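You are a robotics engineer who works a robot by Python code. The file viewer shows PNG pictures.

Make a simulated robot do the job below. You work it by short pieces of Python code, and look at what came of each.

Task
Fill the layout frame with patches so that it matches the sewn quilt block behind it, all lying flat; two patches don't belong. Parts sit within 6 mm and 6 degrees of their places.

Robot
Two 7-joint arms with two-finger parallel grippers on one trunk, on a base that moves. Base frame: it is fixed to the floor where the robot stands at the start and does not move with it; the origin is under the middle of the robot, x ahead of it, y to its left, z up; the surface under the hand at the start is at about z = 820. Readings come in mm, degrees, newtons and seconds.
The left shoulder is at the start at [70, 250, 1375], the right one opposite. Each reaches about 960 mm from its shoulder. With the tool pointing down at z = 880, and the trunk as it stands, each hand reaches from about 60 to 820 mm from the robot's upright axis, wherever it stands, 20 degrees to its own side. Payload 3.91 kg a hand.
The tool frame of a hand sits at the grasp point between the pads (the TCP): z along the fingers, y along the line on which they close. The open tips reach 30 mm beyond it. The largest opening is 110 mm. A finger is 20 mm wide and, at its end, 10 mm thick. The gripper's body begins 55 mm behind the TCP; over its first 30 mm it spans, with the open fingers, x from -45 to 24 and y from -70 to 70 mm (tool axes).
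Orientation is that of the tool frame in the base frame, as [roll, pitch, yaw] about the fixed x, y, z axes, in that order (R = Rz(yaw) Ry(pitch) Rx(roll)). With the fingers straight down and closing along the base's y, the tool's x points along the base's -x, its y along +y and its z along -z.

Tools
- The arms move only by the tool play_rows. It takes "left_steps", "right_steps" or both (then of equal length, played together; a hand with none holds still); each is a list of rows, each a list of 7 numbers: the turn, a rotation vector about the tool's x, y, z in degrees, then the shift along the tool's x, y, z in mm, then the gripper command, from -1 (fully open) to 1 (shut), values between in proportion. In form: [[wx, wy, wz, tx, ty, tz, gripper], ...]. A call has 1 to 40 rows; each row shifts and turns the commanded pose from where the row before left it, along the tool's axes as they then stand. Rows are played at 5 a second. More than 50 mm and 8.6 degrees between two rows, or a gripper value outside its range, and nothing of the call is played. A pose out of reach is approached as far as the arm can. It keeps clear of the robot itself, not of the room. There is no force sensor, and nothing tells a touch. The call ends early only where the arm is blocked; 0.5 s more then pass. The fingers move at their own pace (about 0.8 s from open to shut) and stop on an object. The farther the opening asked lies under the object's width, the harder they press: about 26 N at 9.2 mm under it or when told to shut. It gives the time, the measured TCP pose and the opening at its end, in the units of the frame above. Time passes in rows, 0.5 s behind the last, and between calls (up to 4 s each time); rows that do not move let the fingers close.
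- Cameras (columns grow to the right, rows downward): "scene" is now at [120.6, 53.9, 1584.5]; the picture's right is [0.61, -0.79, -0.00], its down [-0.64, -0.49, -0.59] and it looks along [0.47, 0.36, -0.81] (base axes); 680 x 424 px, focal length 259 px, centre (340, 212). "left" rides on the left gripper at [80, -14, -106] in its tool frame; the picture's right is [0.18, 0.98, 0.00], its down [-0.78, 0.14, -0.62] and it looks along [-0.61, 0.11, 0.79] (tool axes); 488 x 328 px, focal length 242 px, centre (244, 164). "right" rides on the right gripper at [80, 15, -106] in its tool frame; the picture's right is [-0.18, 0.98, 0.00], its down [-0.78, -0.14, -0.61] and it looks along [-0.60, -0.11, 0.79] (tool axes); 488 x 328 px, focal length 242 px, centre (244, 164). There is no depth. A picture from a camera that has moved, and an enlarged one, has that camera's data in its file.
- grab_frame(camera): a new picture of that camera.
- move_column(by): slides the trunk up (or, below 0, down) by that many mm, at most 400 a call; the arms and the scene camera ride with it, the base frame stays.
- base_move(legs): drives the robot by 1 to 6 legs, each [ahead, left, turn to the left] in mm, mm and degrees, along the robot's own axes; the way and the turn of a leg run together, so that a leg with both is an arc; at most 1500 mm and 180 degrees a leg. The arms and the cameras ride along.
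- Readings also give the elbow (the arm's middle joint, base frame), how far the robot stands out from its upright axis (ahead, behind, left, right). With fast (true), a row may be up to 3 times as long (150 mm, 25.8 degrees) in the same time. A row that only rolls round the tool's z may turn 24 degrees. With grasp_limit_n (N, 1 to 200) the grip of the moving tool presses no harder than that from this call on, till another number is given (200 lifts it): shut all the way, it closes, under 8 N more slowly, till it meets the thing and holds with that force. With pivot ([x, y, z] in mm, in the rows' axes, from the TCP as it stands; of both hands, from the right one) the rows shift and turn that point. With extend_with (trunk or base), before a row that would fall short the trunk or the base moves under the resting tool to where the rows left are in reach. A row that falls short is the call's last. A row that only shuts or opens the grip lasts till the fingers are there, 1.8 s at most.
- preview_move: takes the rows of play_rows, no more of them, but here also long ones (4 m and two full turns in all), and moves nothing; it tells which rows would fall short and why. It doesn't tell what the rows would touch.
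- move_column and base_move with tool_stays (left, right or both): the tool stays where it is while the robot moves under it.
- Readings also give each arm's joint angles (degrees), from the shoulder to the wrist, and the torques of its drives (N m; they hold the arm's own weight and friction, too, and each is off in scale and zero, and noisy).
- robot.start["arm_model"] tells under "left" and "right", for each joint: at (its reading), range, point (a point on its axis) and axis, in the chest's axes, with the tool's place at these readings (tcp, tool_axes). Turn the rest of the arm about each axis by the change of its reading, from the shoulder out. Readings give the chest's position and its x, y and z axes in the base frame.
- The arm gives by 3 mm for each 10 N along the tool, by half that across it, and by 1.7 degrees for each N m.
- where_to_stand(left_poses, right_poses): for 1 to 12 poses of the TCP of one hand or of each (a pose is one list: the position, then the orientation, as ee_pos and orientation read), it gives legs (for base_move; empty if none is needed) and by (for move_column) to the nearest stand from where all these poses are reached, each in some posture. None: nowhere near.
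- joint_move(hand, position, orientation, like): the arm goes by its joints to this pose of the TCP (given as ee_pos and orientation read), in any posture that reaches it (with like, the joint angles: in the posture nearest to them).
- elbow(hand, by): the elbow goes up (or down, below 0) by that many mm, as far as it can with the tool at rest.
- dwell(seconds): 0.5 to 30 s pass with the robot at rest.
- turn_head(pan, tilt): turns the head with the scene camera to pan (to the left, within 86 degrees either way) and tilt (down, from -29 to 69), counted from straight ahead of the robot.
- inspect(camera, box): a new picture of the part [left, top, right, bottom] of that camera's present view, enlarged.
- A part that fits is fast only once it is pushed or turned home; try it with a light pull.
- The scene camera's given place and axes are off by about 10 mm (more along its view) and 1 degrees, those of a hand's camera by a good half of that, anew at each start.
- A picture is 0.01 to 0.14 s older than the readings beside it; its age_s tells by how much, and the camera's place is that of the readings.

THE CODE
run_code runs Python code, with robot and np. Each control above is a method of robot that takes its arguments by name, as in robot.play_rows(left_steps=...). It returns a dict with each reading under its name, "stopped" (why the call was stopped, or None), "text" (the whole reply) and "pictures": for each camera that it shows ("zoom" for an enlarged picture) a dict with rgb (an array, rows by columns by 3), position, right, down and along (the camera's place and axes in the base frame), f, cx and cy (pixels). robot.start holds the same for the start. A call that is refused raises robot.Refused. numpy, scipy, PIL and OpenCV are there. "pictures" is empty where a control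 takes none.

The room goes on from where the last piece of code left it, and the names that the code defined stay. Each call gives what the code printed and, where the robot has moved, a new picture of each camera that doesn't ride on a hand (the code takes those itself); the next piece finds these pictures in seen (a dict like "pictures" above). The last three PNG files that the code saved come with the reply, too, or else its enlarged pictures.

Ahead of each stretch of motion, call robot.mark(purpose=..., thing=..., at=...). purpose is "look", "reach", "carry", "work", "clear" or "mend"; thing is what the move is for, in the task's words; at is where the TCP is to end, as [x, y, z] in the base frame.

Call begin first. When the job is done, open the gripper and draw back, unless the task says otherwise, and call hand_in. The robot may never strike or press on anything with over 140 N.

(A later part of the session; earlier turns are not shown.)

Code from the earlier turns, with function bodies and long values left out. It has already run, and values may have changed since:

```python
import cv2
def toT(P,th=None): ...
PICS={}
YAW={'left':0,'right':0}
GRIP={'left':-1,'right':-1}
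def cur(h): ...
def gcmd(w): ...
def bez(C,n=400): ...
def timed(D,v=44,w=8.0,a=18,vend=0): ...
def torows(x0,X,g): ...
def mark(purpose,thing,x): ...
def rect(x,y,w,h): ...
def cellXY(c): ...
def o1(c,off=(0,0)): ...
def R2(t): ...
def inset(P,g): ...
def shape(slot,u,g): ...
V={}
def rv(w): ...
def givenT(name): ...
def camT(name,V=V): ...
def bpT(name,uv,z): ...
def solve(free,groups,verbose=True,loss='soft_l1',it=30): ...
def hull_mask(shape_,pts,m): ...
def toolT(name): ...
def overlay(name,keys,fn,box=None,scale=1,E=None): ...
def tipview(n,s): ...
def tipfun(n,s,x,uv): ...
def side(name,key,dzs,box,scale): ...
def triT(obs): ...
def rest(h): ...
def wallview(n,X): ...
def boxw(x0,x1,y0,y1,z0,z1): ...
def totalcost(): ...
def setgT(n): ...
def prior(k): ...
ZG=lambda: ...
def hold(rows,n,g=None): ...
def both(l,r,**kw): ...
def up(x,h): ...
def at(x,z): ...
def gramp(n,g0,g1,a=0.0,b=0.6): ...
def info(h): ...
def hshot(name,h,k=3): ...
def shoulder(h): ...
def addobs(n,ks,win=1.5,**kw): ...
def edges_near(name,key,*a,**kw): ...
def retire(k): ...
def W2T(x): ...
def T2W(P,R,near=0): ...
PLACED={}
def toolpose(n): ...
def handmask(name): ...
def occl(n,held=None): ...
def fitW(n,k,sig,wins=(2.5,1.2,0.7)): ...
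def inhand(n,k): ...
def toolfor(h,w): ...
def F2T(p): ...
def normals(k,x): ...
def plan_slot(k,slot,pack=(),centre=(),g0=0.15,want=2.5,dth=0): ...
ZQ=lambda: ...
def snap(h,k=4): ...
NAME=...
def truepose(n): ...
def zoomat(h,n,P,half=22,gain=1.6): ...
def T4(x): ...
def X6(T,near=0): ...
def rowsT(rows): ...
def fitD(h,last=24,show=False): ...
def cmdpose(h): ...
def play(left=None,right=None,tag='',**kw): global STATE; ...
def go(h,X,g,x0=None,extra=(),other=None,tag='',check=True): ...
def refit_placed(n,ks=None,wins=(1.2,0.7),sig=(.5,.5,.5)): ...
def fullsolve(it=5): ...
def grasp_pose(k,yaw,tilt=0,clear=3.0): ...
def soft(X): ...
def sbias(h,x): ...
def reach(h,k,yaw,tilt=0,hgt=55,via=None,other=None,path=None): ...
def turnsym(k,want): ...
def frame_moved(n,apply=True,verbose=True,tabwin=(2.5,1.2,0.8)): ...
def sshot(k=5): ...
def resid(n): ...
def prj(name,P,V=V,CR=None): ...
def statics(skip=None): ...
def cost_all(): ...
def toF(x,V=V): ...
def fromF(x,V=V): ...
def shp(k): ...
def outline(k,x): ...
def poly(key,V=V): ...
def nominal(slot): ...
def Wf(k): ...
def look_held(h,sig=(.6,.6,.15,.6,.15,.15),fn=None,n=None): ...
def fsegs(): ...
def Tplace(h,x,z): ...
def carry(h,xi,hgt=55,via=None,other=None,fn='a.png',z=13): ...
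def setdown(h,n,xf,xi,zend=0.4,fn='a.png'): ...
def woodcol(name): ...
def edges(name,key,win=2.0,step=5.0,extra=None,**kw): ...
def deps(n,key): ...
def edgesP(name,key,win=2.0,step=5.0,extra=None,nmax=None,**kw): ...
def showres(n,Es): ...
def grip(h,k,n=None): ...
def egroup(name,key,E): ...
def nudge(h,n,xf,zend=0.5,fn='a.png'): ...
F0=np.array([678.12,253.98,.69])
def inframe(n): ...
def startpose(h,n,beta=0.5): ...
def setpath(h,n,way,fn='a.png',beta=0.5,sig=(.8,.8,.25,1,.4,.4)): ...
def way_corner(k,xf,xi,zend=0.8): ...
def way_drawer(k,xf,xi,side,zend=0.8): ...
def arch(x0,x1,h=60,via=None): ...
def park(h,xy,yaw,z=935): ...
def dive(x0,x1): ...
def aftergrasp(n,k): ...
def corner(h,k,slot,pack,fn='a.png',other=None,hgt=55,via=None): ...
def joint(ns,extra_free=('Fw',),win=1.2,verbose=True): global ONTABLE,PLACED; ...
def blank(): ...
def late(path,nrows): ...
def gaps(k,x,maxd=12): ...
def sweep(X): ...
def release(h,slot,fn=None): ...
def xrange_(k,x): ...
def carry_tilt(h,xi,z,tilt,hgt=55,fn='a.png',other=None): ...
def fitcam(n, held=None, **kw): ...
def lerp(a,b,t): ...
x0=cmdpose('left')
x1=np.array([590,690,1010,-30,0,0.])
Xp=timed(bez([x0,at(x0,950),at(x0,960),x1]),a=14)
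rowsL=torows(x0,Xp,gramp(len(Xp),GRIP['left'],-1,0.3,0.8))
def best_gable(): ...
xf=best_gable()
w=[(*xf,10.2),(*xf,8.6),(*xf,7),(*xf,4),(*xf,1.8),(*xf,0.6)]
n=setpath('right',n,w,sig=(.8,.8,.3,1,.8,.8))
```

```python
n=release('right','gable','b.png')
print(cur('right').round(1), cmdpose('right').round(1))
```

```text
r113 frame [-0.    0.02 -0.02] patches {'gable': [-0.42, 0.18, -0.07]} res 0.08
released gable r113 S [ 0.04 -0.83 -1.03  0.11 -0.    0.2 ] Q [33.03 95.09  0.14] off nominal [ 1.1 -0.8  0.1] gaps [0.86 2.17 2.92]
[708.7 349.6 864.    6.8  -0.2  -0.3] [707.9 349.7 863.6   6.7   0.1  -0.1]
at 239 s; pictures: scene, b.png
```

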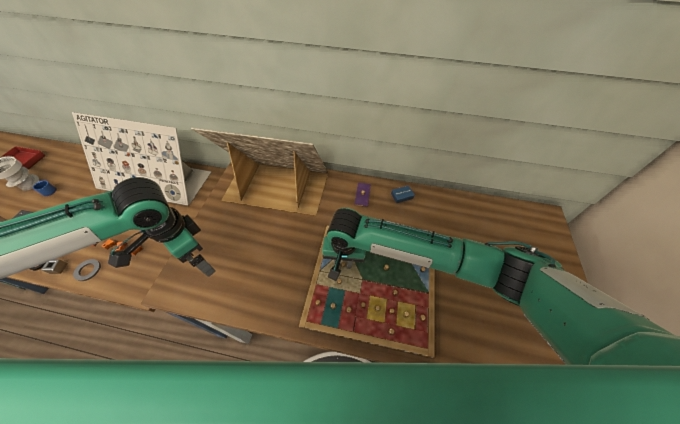

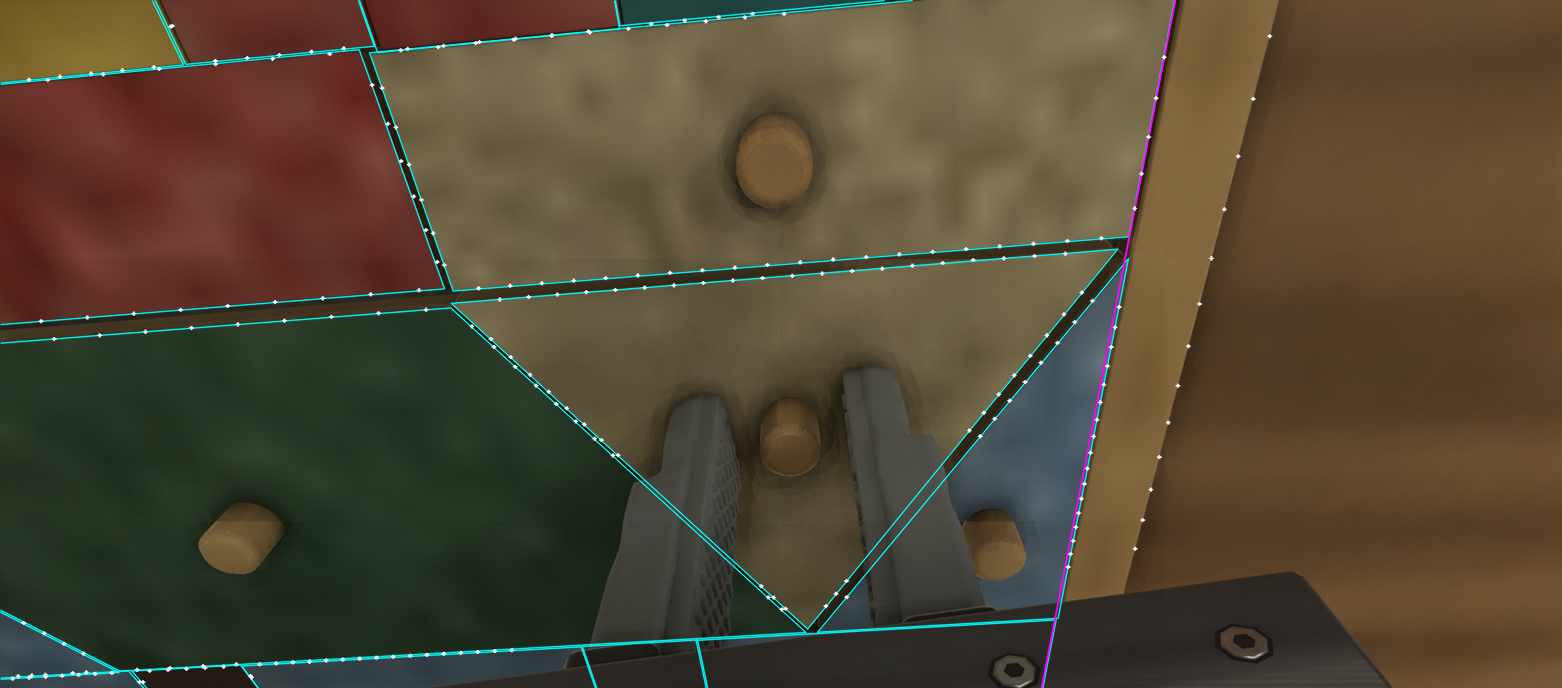

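```python
x0=cmdpose('right')
print(V['F'] if 'F' in V else None)
for tgt in [(520,200,1040),(530,150,1030),(540,100,1030),(600,0,1020)]:
    x1=np.array([*tgt,x0[3],0,0.])
    X=timed(bez([x0,at(x0,950),at(x0,970),x1]))
    rows=torows(x0,X,gramp(len(X),GRIP['right'],-1,.35,.85))
    print(tgt,len(rows),robot.preview_move(right_steps=rows)['text'][:400])
print(X[:6].round(1))
r=robot.grab_frame(camera='scene'); print(r['text'][:1500]); print(toT(r['pictures']['scene']['position']))
```

```text
[678.11886681 254.00313319   0.67437448]
(520, 200, 1040) 11 right hand would fall short: row 10, 11 (row 10: joint 4 at its end (1 is at the shoulder); short by 19.0 mm and 0.0 degrees; the last pose is in reach with the trunk moved by 50.0 mm; with extend_with the robot looks for a place from which the rows are in reach)
(530, 150, 1030) 11 right hand would fall short: row 9, 10, 11 (row 9: joint 4 at its end (1 is at the shoulder); short by 17.0 mm and 0.0 degrees; the last pose is in reach with the trunk moved by 100.0 mm; with extend_with the robot looks for a place from which the rows are in reach)
(540, 100, 1030) 12 right hand would fall short: row 9, 10, 11, 12 (row 9: joint 4 at its end (1 is at the shoulder); short by 8.0 mm and 0.0 degrees; the last pose is in reach with the trunk moved by 100.0 mm; with extend_with the robot looks for a place from which the rows are in reach)
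(600, 0, 1020) 13 right hand would fall short: row 13 (row 13: joint 4 at its end (1 is at the shoulder); short by 9.0 mm and 0.0 degrees; the last pose is in reach with the trunk moved by 50.0 mm; with extend_with the robot looks for a place from which the rows are in reach)
[[707.9 349.7 873.6   6.7   0.1  -0.1]
 [707.4 348.2 900.5   6.7   0.1  -0.1]
 [702.4 331.9 937.2   6.7   0.1  -0.1]
 [691.7 297.2 959.5   6.7   0.1  -0.1]
 [679.7 258.4 973.1   6.7   0.1  -0. ]
 [667.5 218.6 983.1   6.7   0.1  -0. ]]
taken
[ 393.05671374  299.80391889 1580.9       ]
at 239 s; pictures: scene
```

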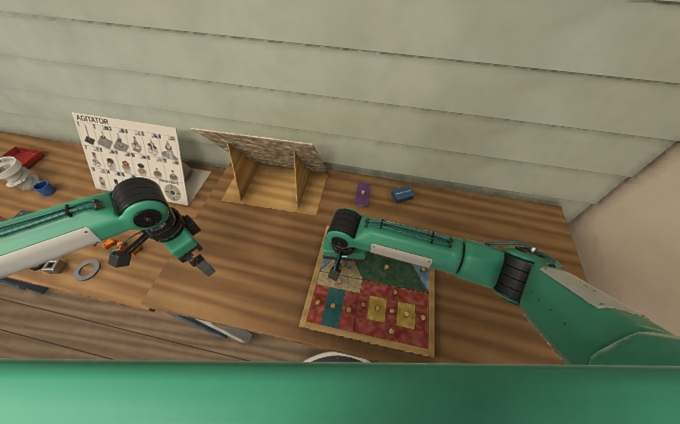

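```python
x0=cmdpose('right')
x1=np.array([690,-40,990,x0[3],0,0.])
X=timed(bez([x0,at(x0,950),at(x0,970),x1]))
g=gramp(len(X),GRIP['right'],-1,.3,.8)
print(np.c_[X,g].round(1))
pv=robot.preview_move(right_steps=torows(x0,X,g))['text']; print(pv)
if 'every row is in reach' in pv:
    mark('clear',NAME['gable'],x1)
    r=go('right',X,g,x0=x0,tag='clear')
    z=robot.inspect(camera='scene',box=[280,215,460,365])
    from PIL import Image
    im=z['pictures']['zoom']['rgb']; print(im.shape); Image.fromarray(im).save('a.png')
```

```text
[[707.9 349.7 872.8   6.7   0.1  -0.1   0.6]
 [707.8 348.5 897.5   6.7   0.1  -0.1   0.6]
 [707.1 333.5 932.3   6.7   0.1  -0.1   0.6]
 [705.5 298.4 952.7   6.7   0.1  -0.1   0.6]
 [703.7 258.9 963.1   6.7   0.1  -0.1   0.4]
 [701.9 218.6 969.9   6.7   0.1  -0.    0.2]
 [700.  178.  974.8   6.7   0.1  -0.   -0.1]
 [698.1 137.3 978.6   6.7   0.1  -0.   -0.3]
 [696.3  96.5 981.8   6.7   0.   -0.   -0.5]
 [694.4  55.7 984.6   6.7   0.   -0.   -0.7]
 [692.6  16.4 986.9   6.7   0.   -0.   -1. ]
 [691.2 -13.1 988.6   6.7   0.   -0.   -1. ]
 [690.4 -31.9 989.6   6.7   0.   -0.   -1. ]
 [690.  -40.  990.    6.7   0.    0.   -1. ]]
every row is in reach
right 14 rows, off by [ 0.97 -1.01 -2.   -0.01  0.12 -0.19] w 109.9 elbow [ 510. -334. 1317.] q7 55.1 t 242.7
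(424, 680, 3)
at 243 s; pictures: scene, a.png
```

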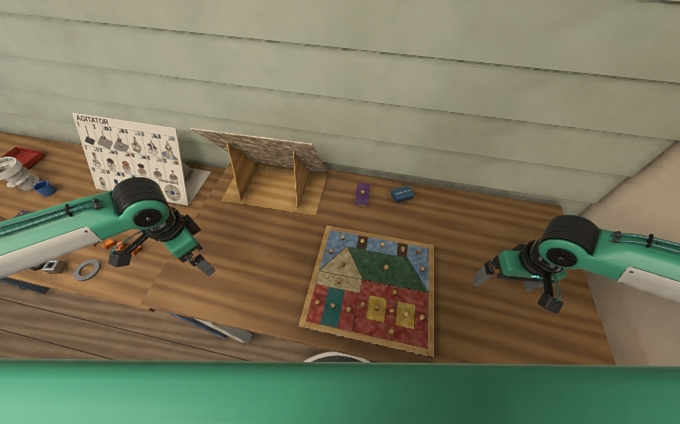

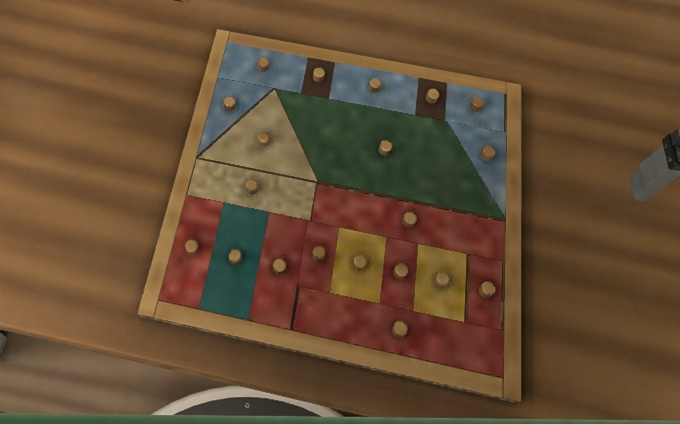

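```python
for k,s in PLACED.items(): print(k,s,(V['Q:'+k]-nominal(s)).round(1))
print([k for k in V if 'green' in k.lower() or 'purple' in k.lower()])
for k in V:
    if 'green' in k.lower() or 'purple' in k.lower(): print(k,np.round(V[k],1))
print([k for k in PICS][:40])
n=sshot(5); Image.fromarray(PICS[n]['rgb']).resize((1700,1060)).save('a.png')
import os; print(sorted(os.listdir('.')))
```

```text
stripB bot [-0.3 -1.7 -0.1]
wallA wallL [-0.1  0.9 -0. ]
door door [-0.4  1.4  0. ]
wallB wallR [-0.   1.7  0.1]
redA p1 [-0.8  2.2  0. ]
yelB win1 [-0.7  2.3  0.1]
redC p2 [-0.1  3.   0.4]
yelA win2 [-0.9  3.2  0.4]
redB p3 [-0.7  1.   0.2]
stripA top [-1.  -0.4  0.1]
lintel lintel [-0.6  0.5  0.1]
skyA sky1 [2.2 1.  0. ]
chimB chim1 [2.1 1.9 0.1]
skyB sky2 [ 2.2  2.1 -0. ]
chimA chim2 [1.7 2.5 0. ]
skyC sky3 [1.6 2.2 0. ]
triR triR [ 2.6 -0.6  0. ]
roof roof [ 2.1 -0.6 -0. ]
triL triL [2.2 1.4 0.1]
gable gable [ 1.1 -0.8  0.1]
['P:purple', 'P:green']
P:purple [998.4 337.7   3. ]
P:green [ 805.1 -164.4  -63.8]
['s0', 'l0', 'r0', 's1', 'l1', 'r1', 'l2', 's2', 'r2', 'r3', 'l3', 'r4', 'l4', 'r5', 'l5', 's3', 'r6', 'r11', 'r12', 'r13', 'r14', 'r15', 'r16', 'r17', 's18', 'r19', 'r20', 'r21', 'r22', 'r23', 'r24', 'r25', 'r26', 'r27', 'r28', 'r29', 'r30', 'r31', 'r32', 'r33']
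['.link', '.mark', '.new', '.shown', 'a.png', 'b.png', 'blk.png', 'blk2.png', 'c.png', 'e.png', 'l0.png', 'l1.png', 'l2.png', 'now.json', 'o0.png', 'o1.png', 'pics', 'pics.pkl', 'printed.txt', 'r0.png', 'r1.png', 'w.png', 'z0.png', 'z1.png', 'z2.png']
at 243 s; pictures: a.png
```

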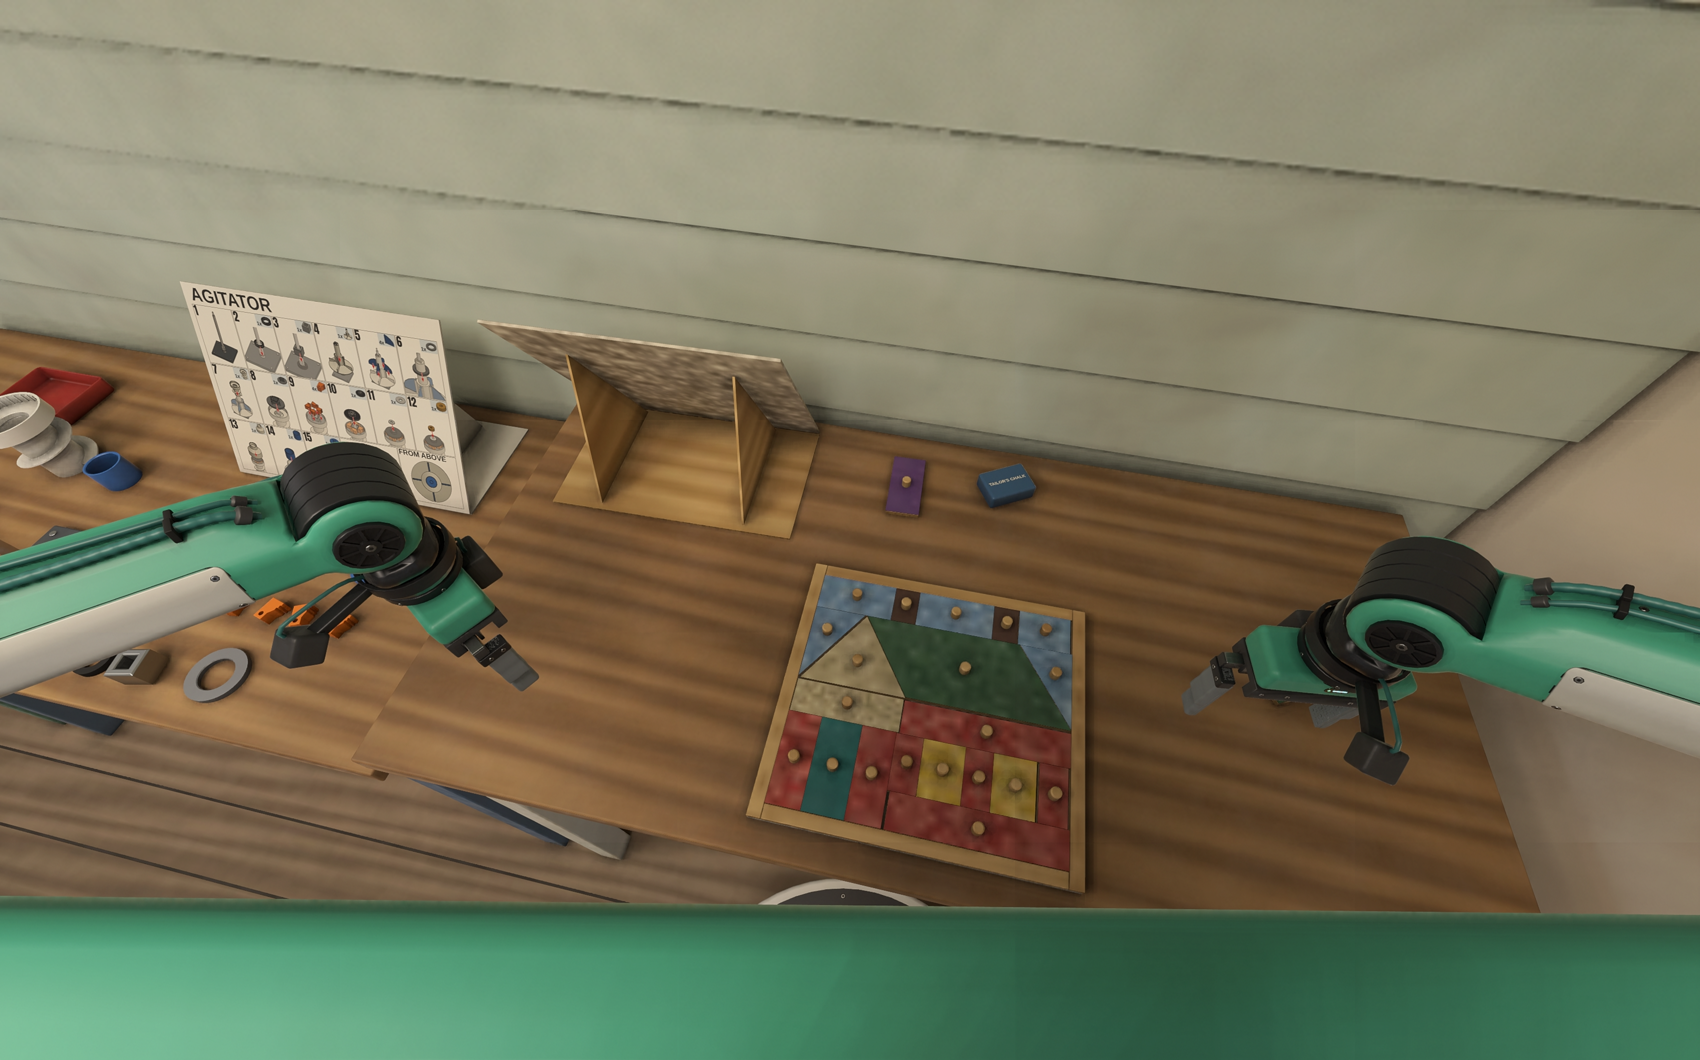

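```python
V['F']=F0.copy()
for w in (3,2,1.2):
    Es={k:edges(n,k,w,step=8) for k in statics(None) if k!='Fout'}; Es={k:E for k,E in Es.items() if len(E)>=3}
    solve(['S:'+n],[egroup(n,k,E) for k,E in Es.items()],verbose=False,it=6)
print(V['S:'+n].round(2))
for k,E in Es.items():
    rr=egroup(n,k,E)[0].mm(V); print(k,len(E),np.round(np.median(np.abs(rr)),2),np.round(np.percentile(np.abs(rr),90),2))
# straightened view
s=2.5; N=int(370*s); u=(np.arange(N)+.5)/s-185
yy,xx=np.meshgrid(-u,-u)
th=np.radians(F0[2]); P=np.stack([F0[0]+np.cos(th)*xx-np.sin(th)*yy,F0[1]+np.sin(th)*xx+np.cos(th)*yy,np.full_like(xx,poly('Q:roof')[0,2])],-1)
q=prj(n,P.reshape(-1,3)).reshape(N,N,2).astype(np.float32)-.5
top=cv2.remap(PICS[n]['rgb'],q[...,0],q[...,1],cv2.INTER_CUBIC)
b=np.array(Image.open('blk2.png').convert('RGB')); b=cv2.resize(b,(int(b.shape[1]*N/b.shape[0]),N))
Image.fromarray(np.hstack([top,b])).save('a.png')
rp=robot.grab_frame(camera='right')['pictures']['right']['rgb']; Image.fromarray(rp).resize((976,656)).save('b.png')
Image.open('blk.png').save('c.png')
```

```text
[ 0.31 -1.19  0.08  0.08  0.    0.06]
P:purple 30 0.51 0.65
Q:stripB 38 0.26 0.57
Q:wallA 18 0.39 0.65
Q:wallB 13 0.07 0.49
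Q:redA 7 0.1 0.19
Q:yelB 20 0.38 0.58
Q:redC 13 0.26 0.4
Q:yelA 20 0.35 0.46
Q:redB 12 0.29 0.48
Q:stripA 42 0.1 0.61
Q:lintel 30 0.23 0.51
Q:skyA 25 0.25 0.46
Q:chimB 16 0.5 0.58
Q:skyB 28 0.22 0.52
Q:chimA 16 0.25 1.09
Q:skyC 15 0.19 0.34
Q:triR 24 0.26 0.44
Q:roof 40 0.33 0.79
Q:triL 26 0.31 0.6
Q:gable 40 0.18 0.31
at 243 s; pictures: a.png, b.png, c.png
```

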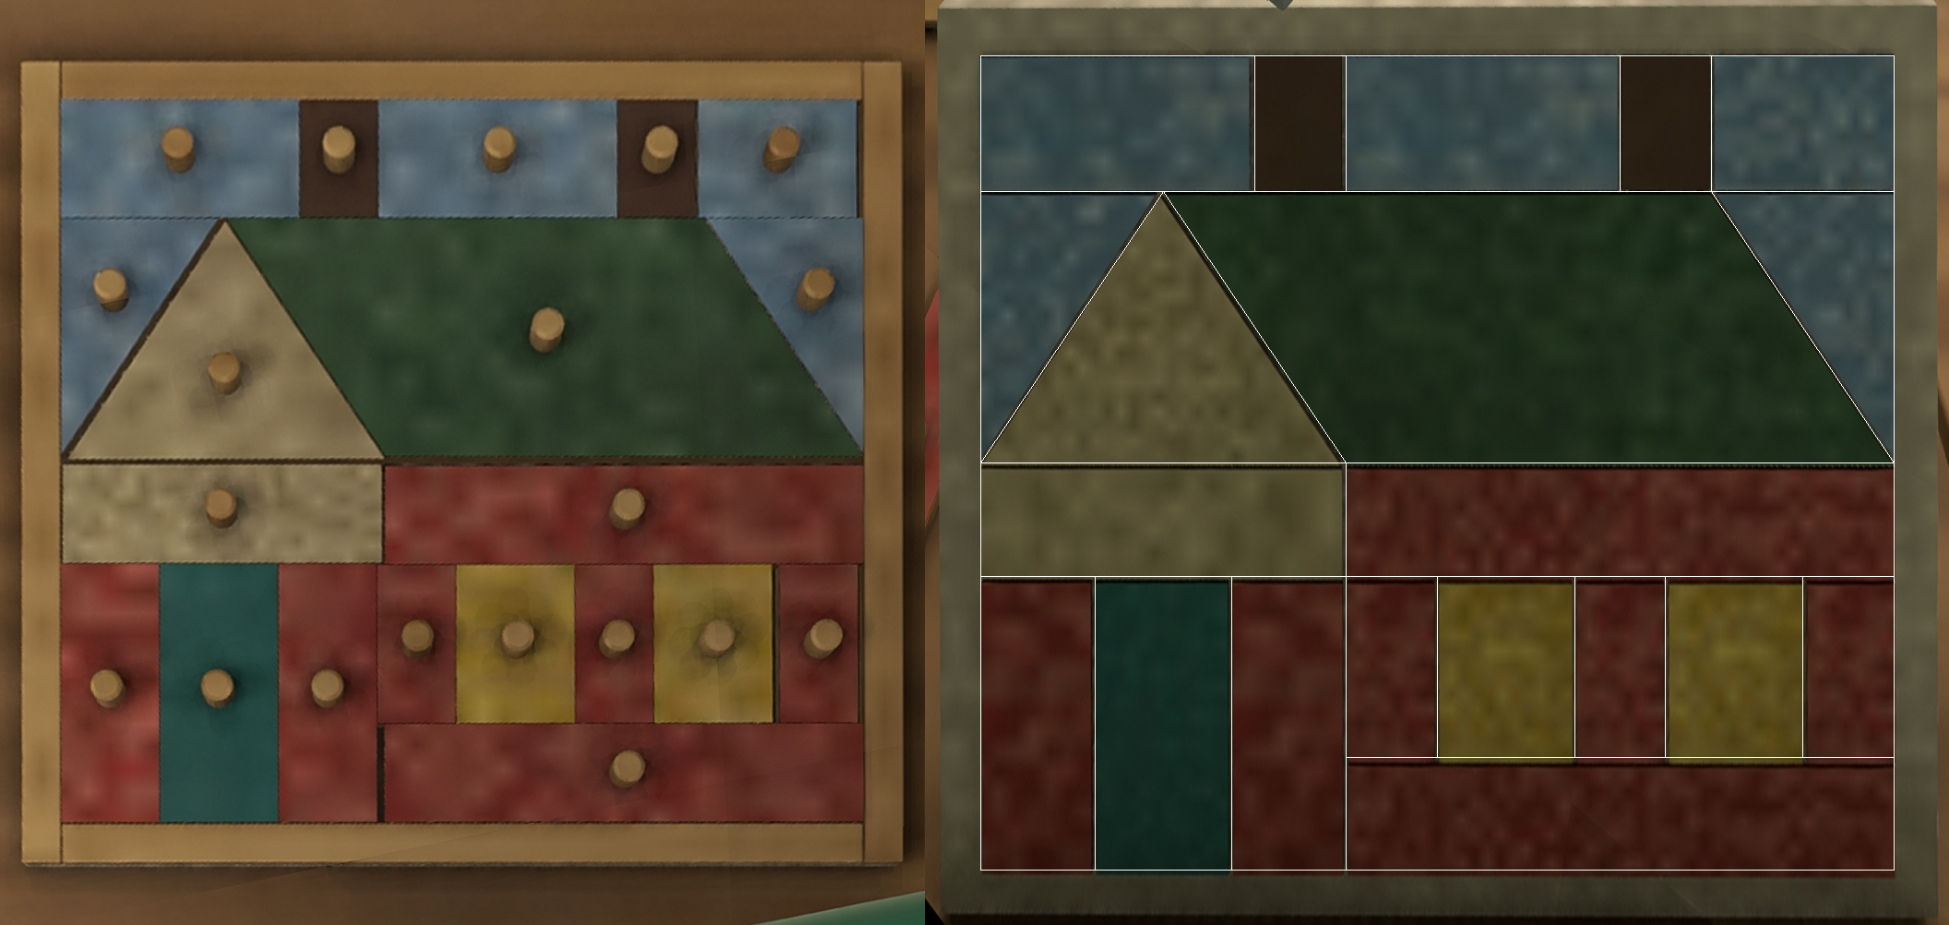

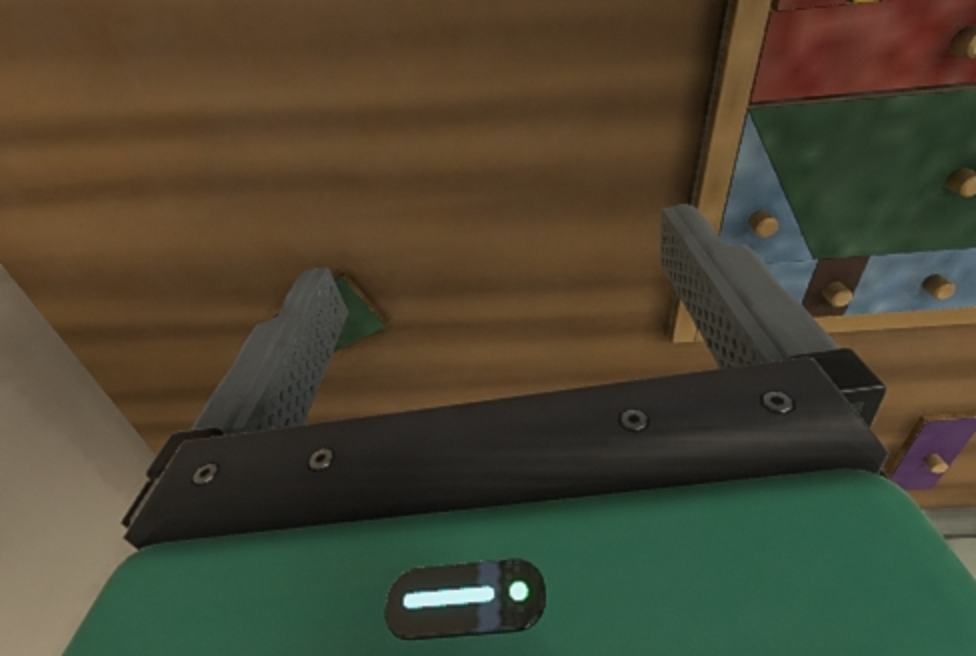

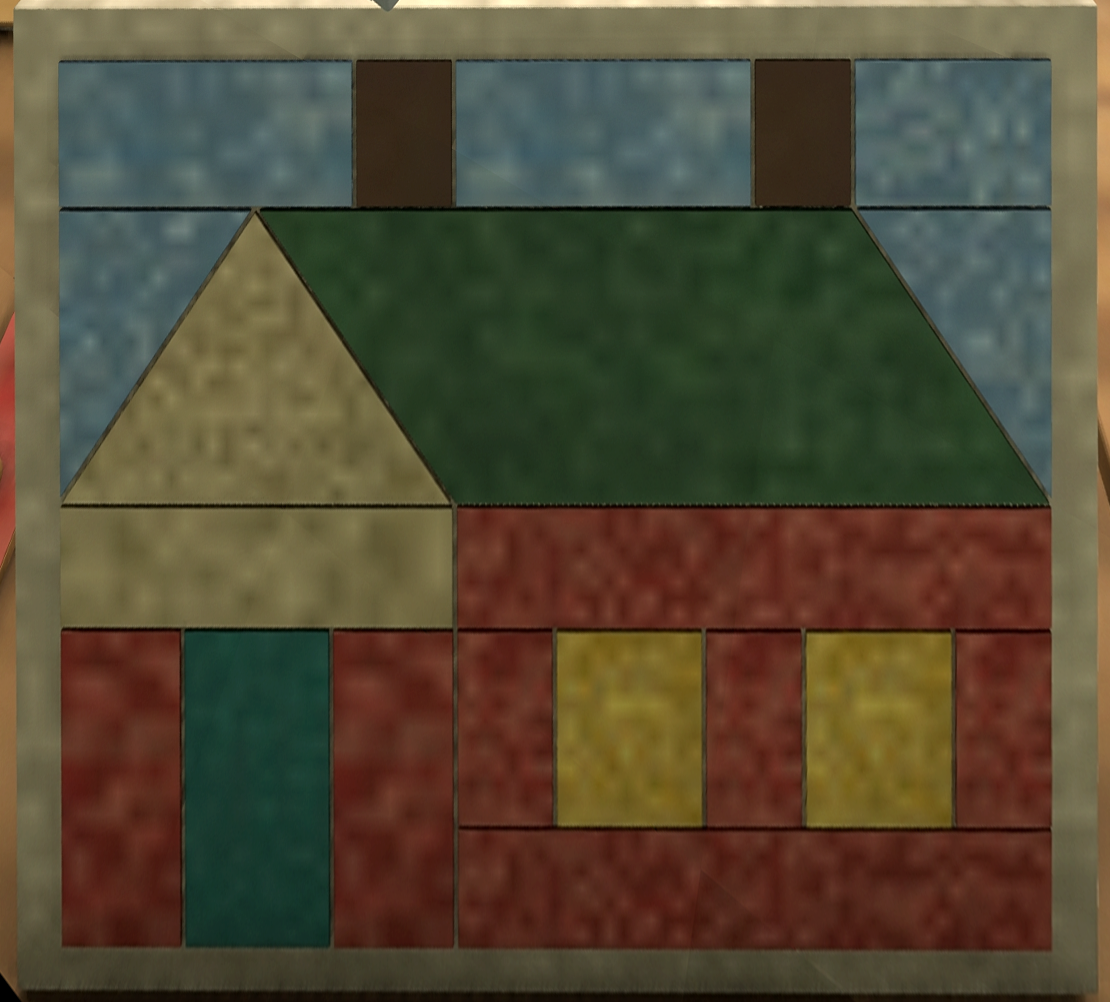

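Request:
hand_in()

```text
Handed in.
```

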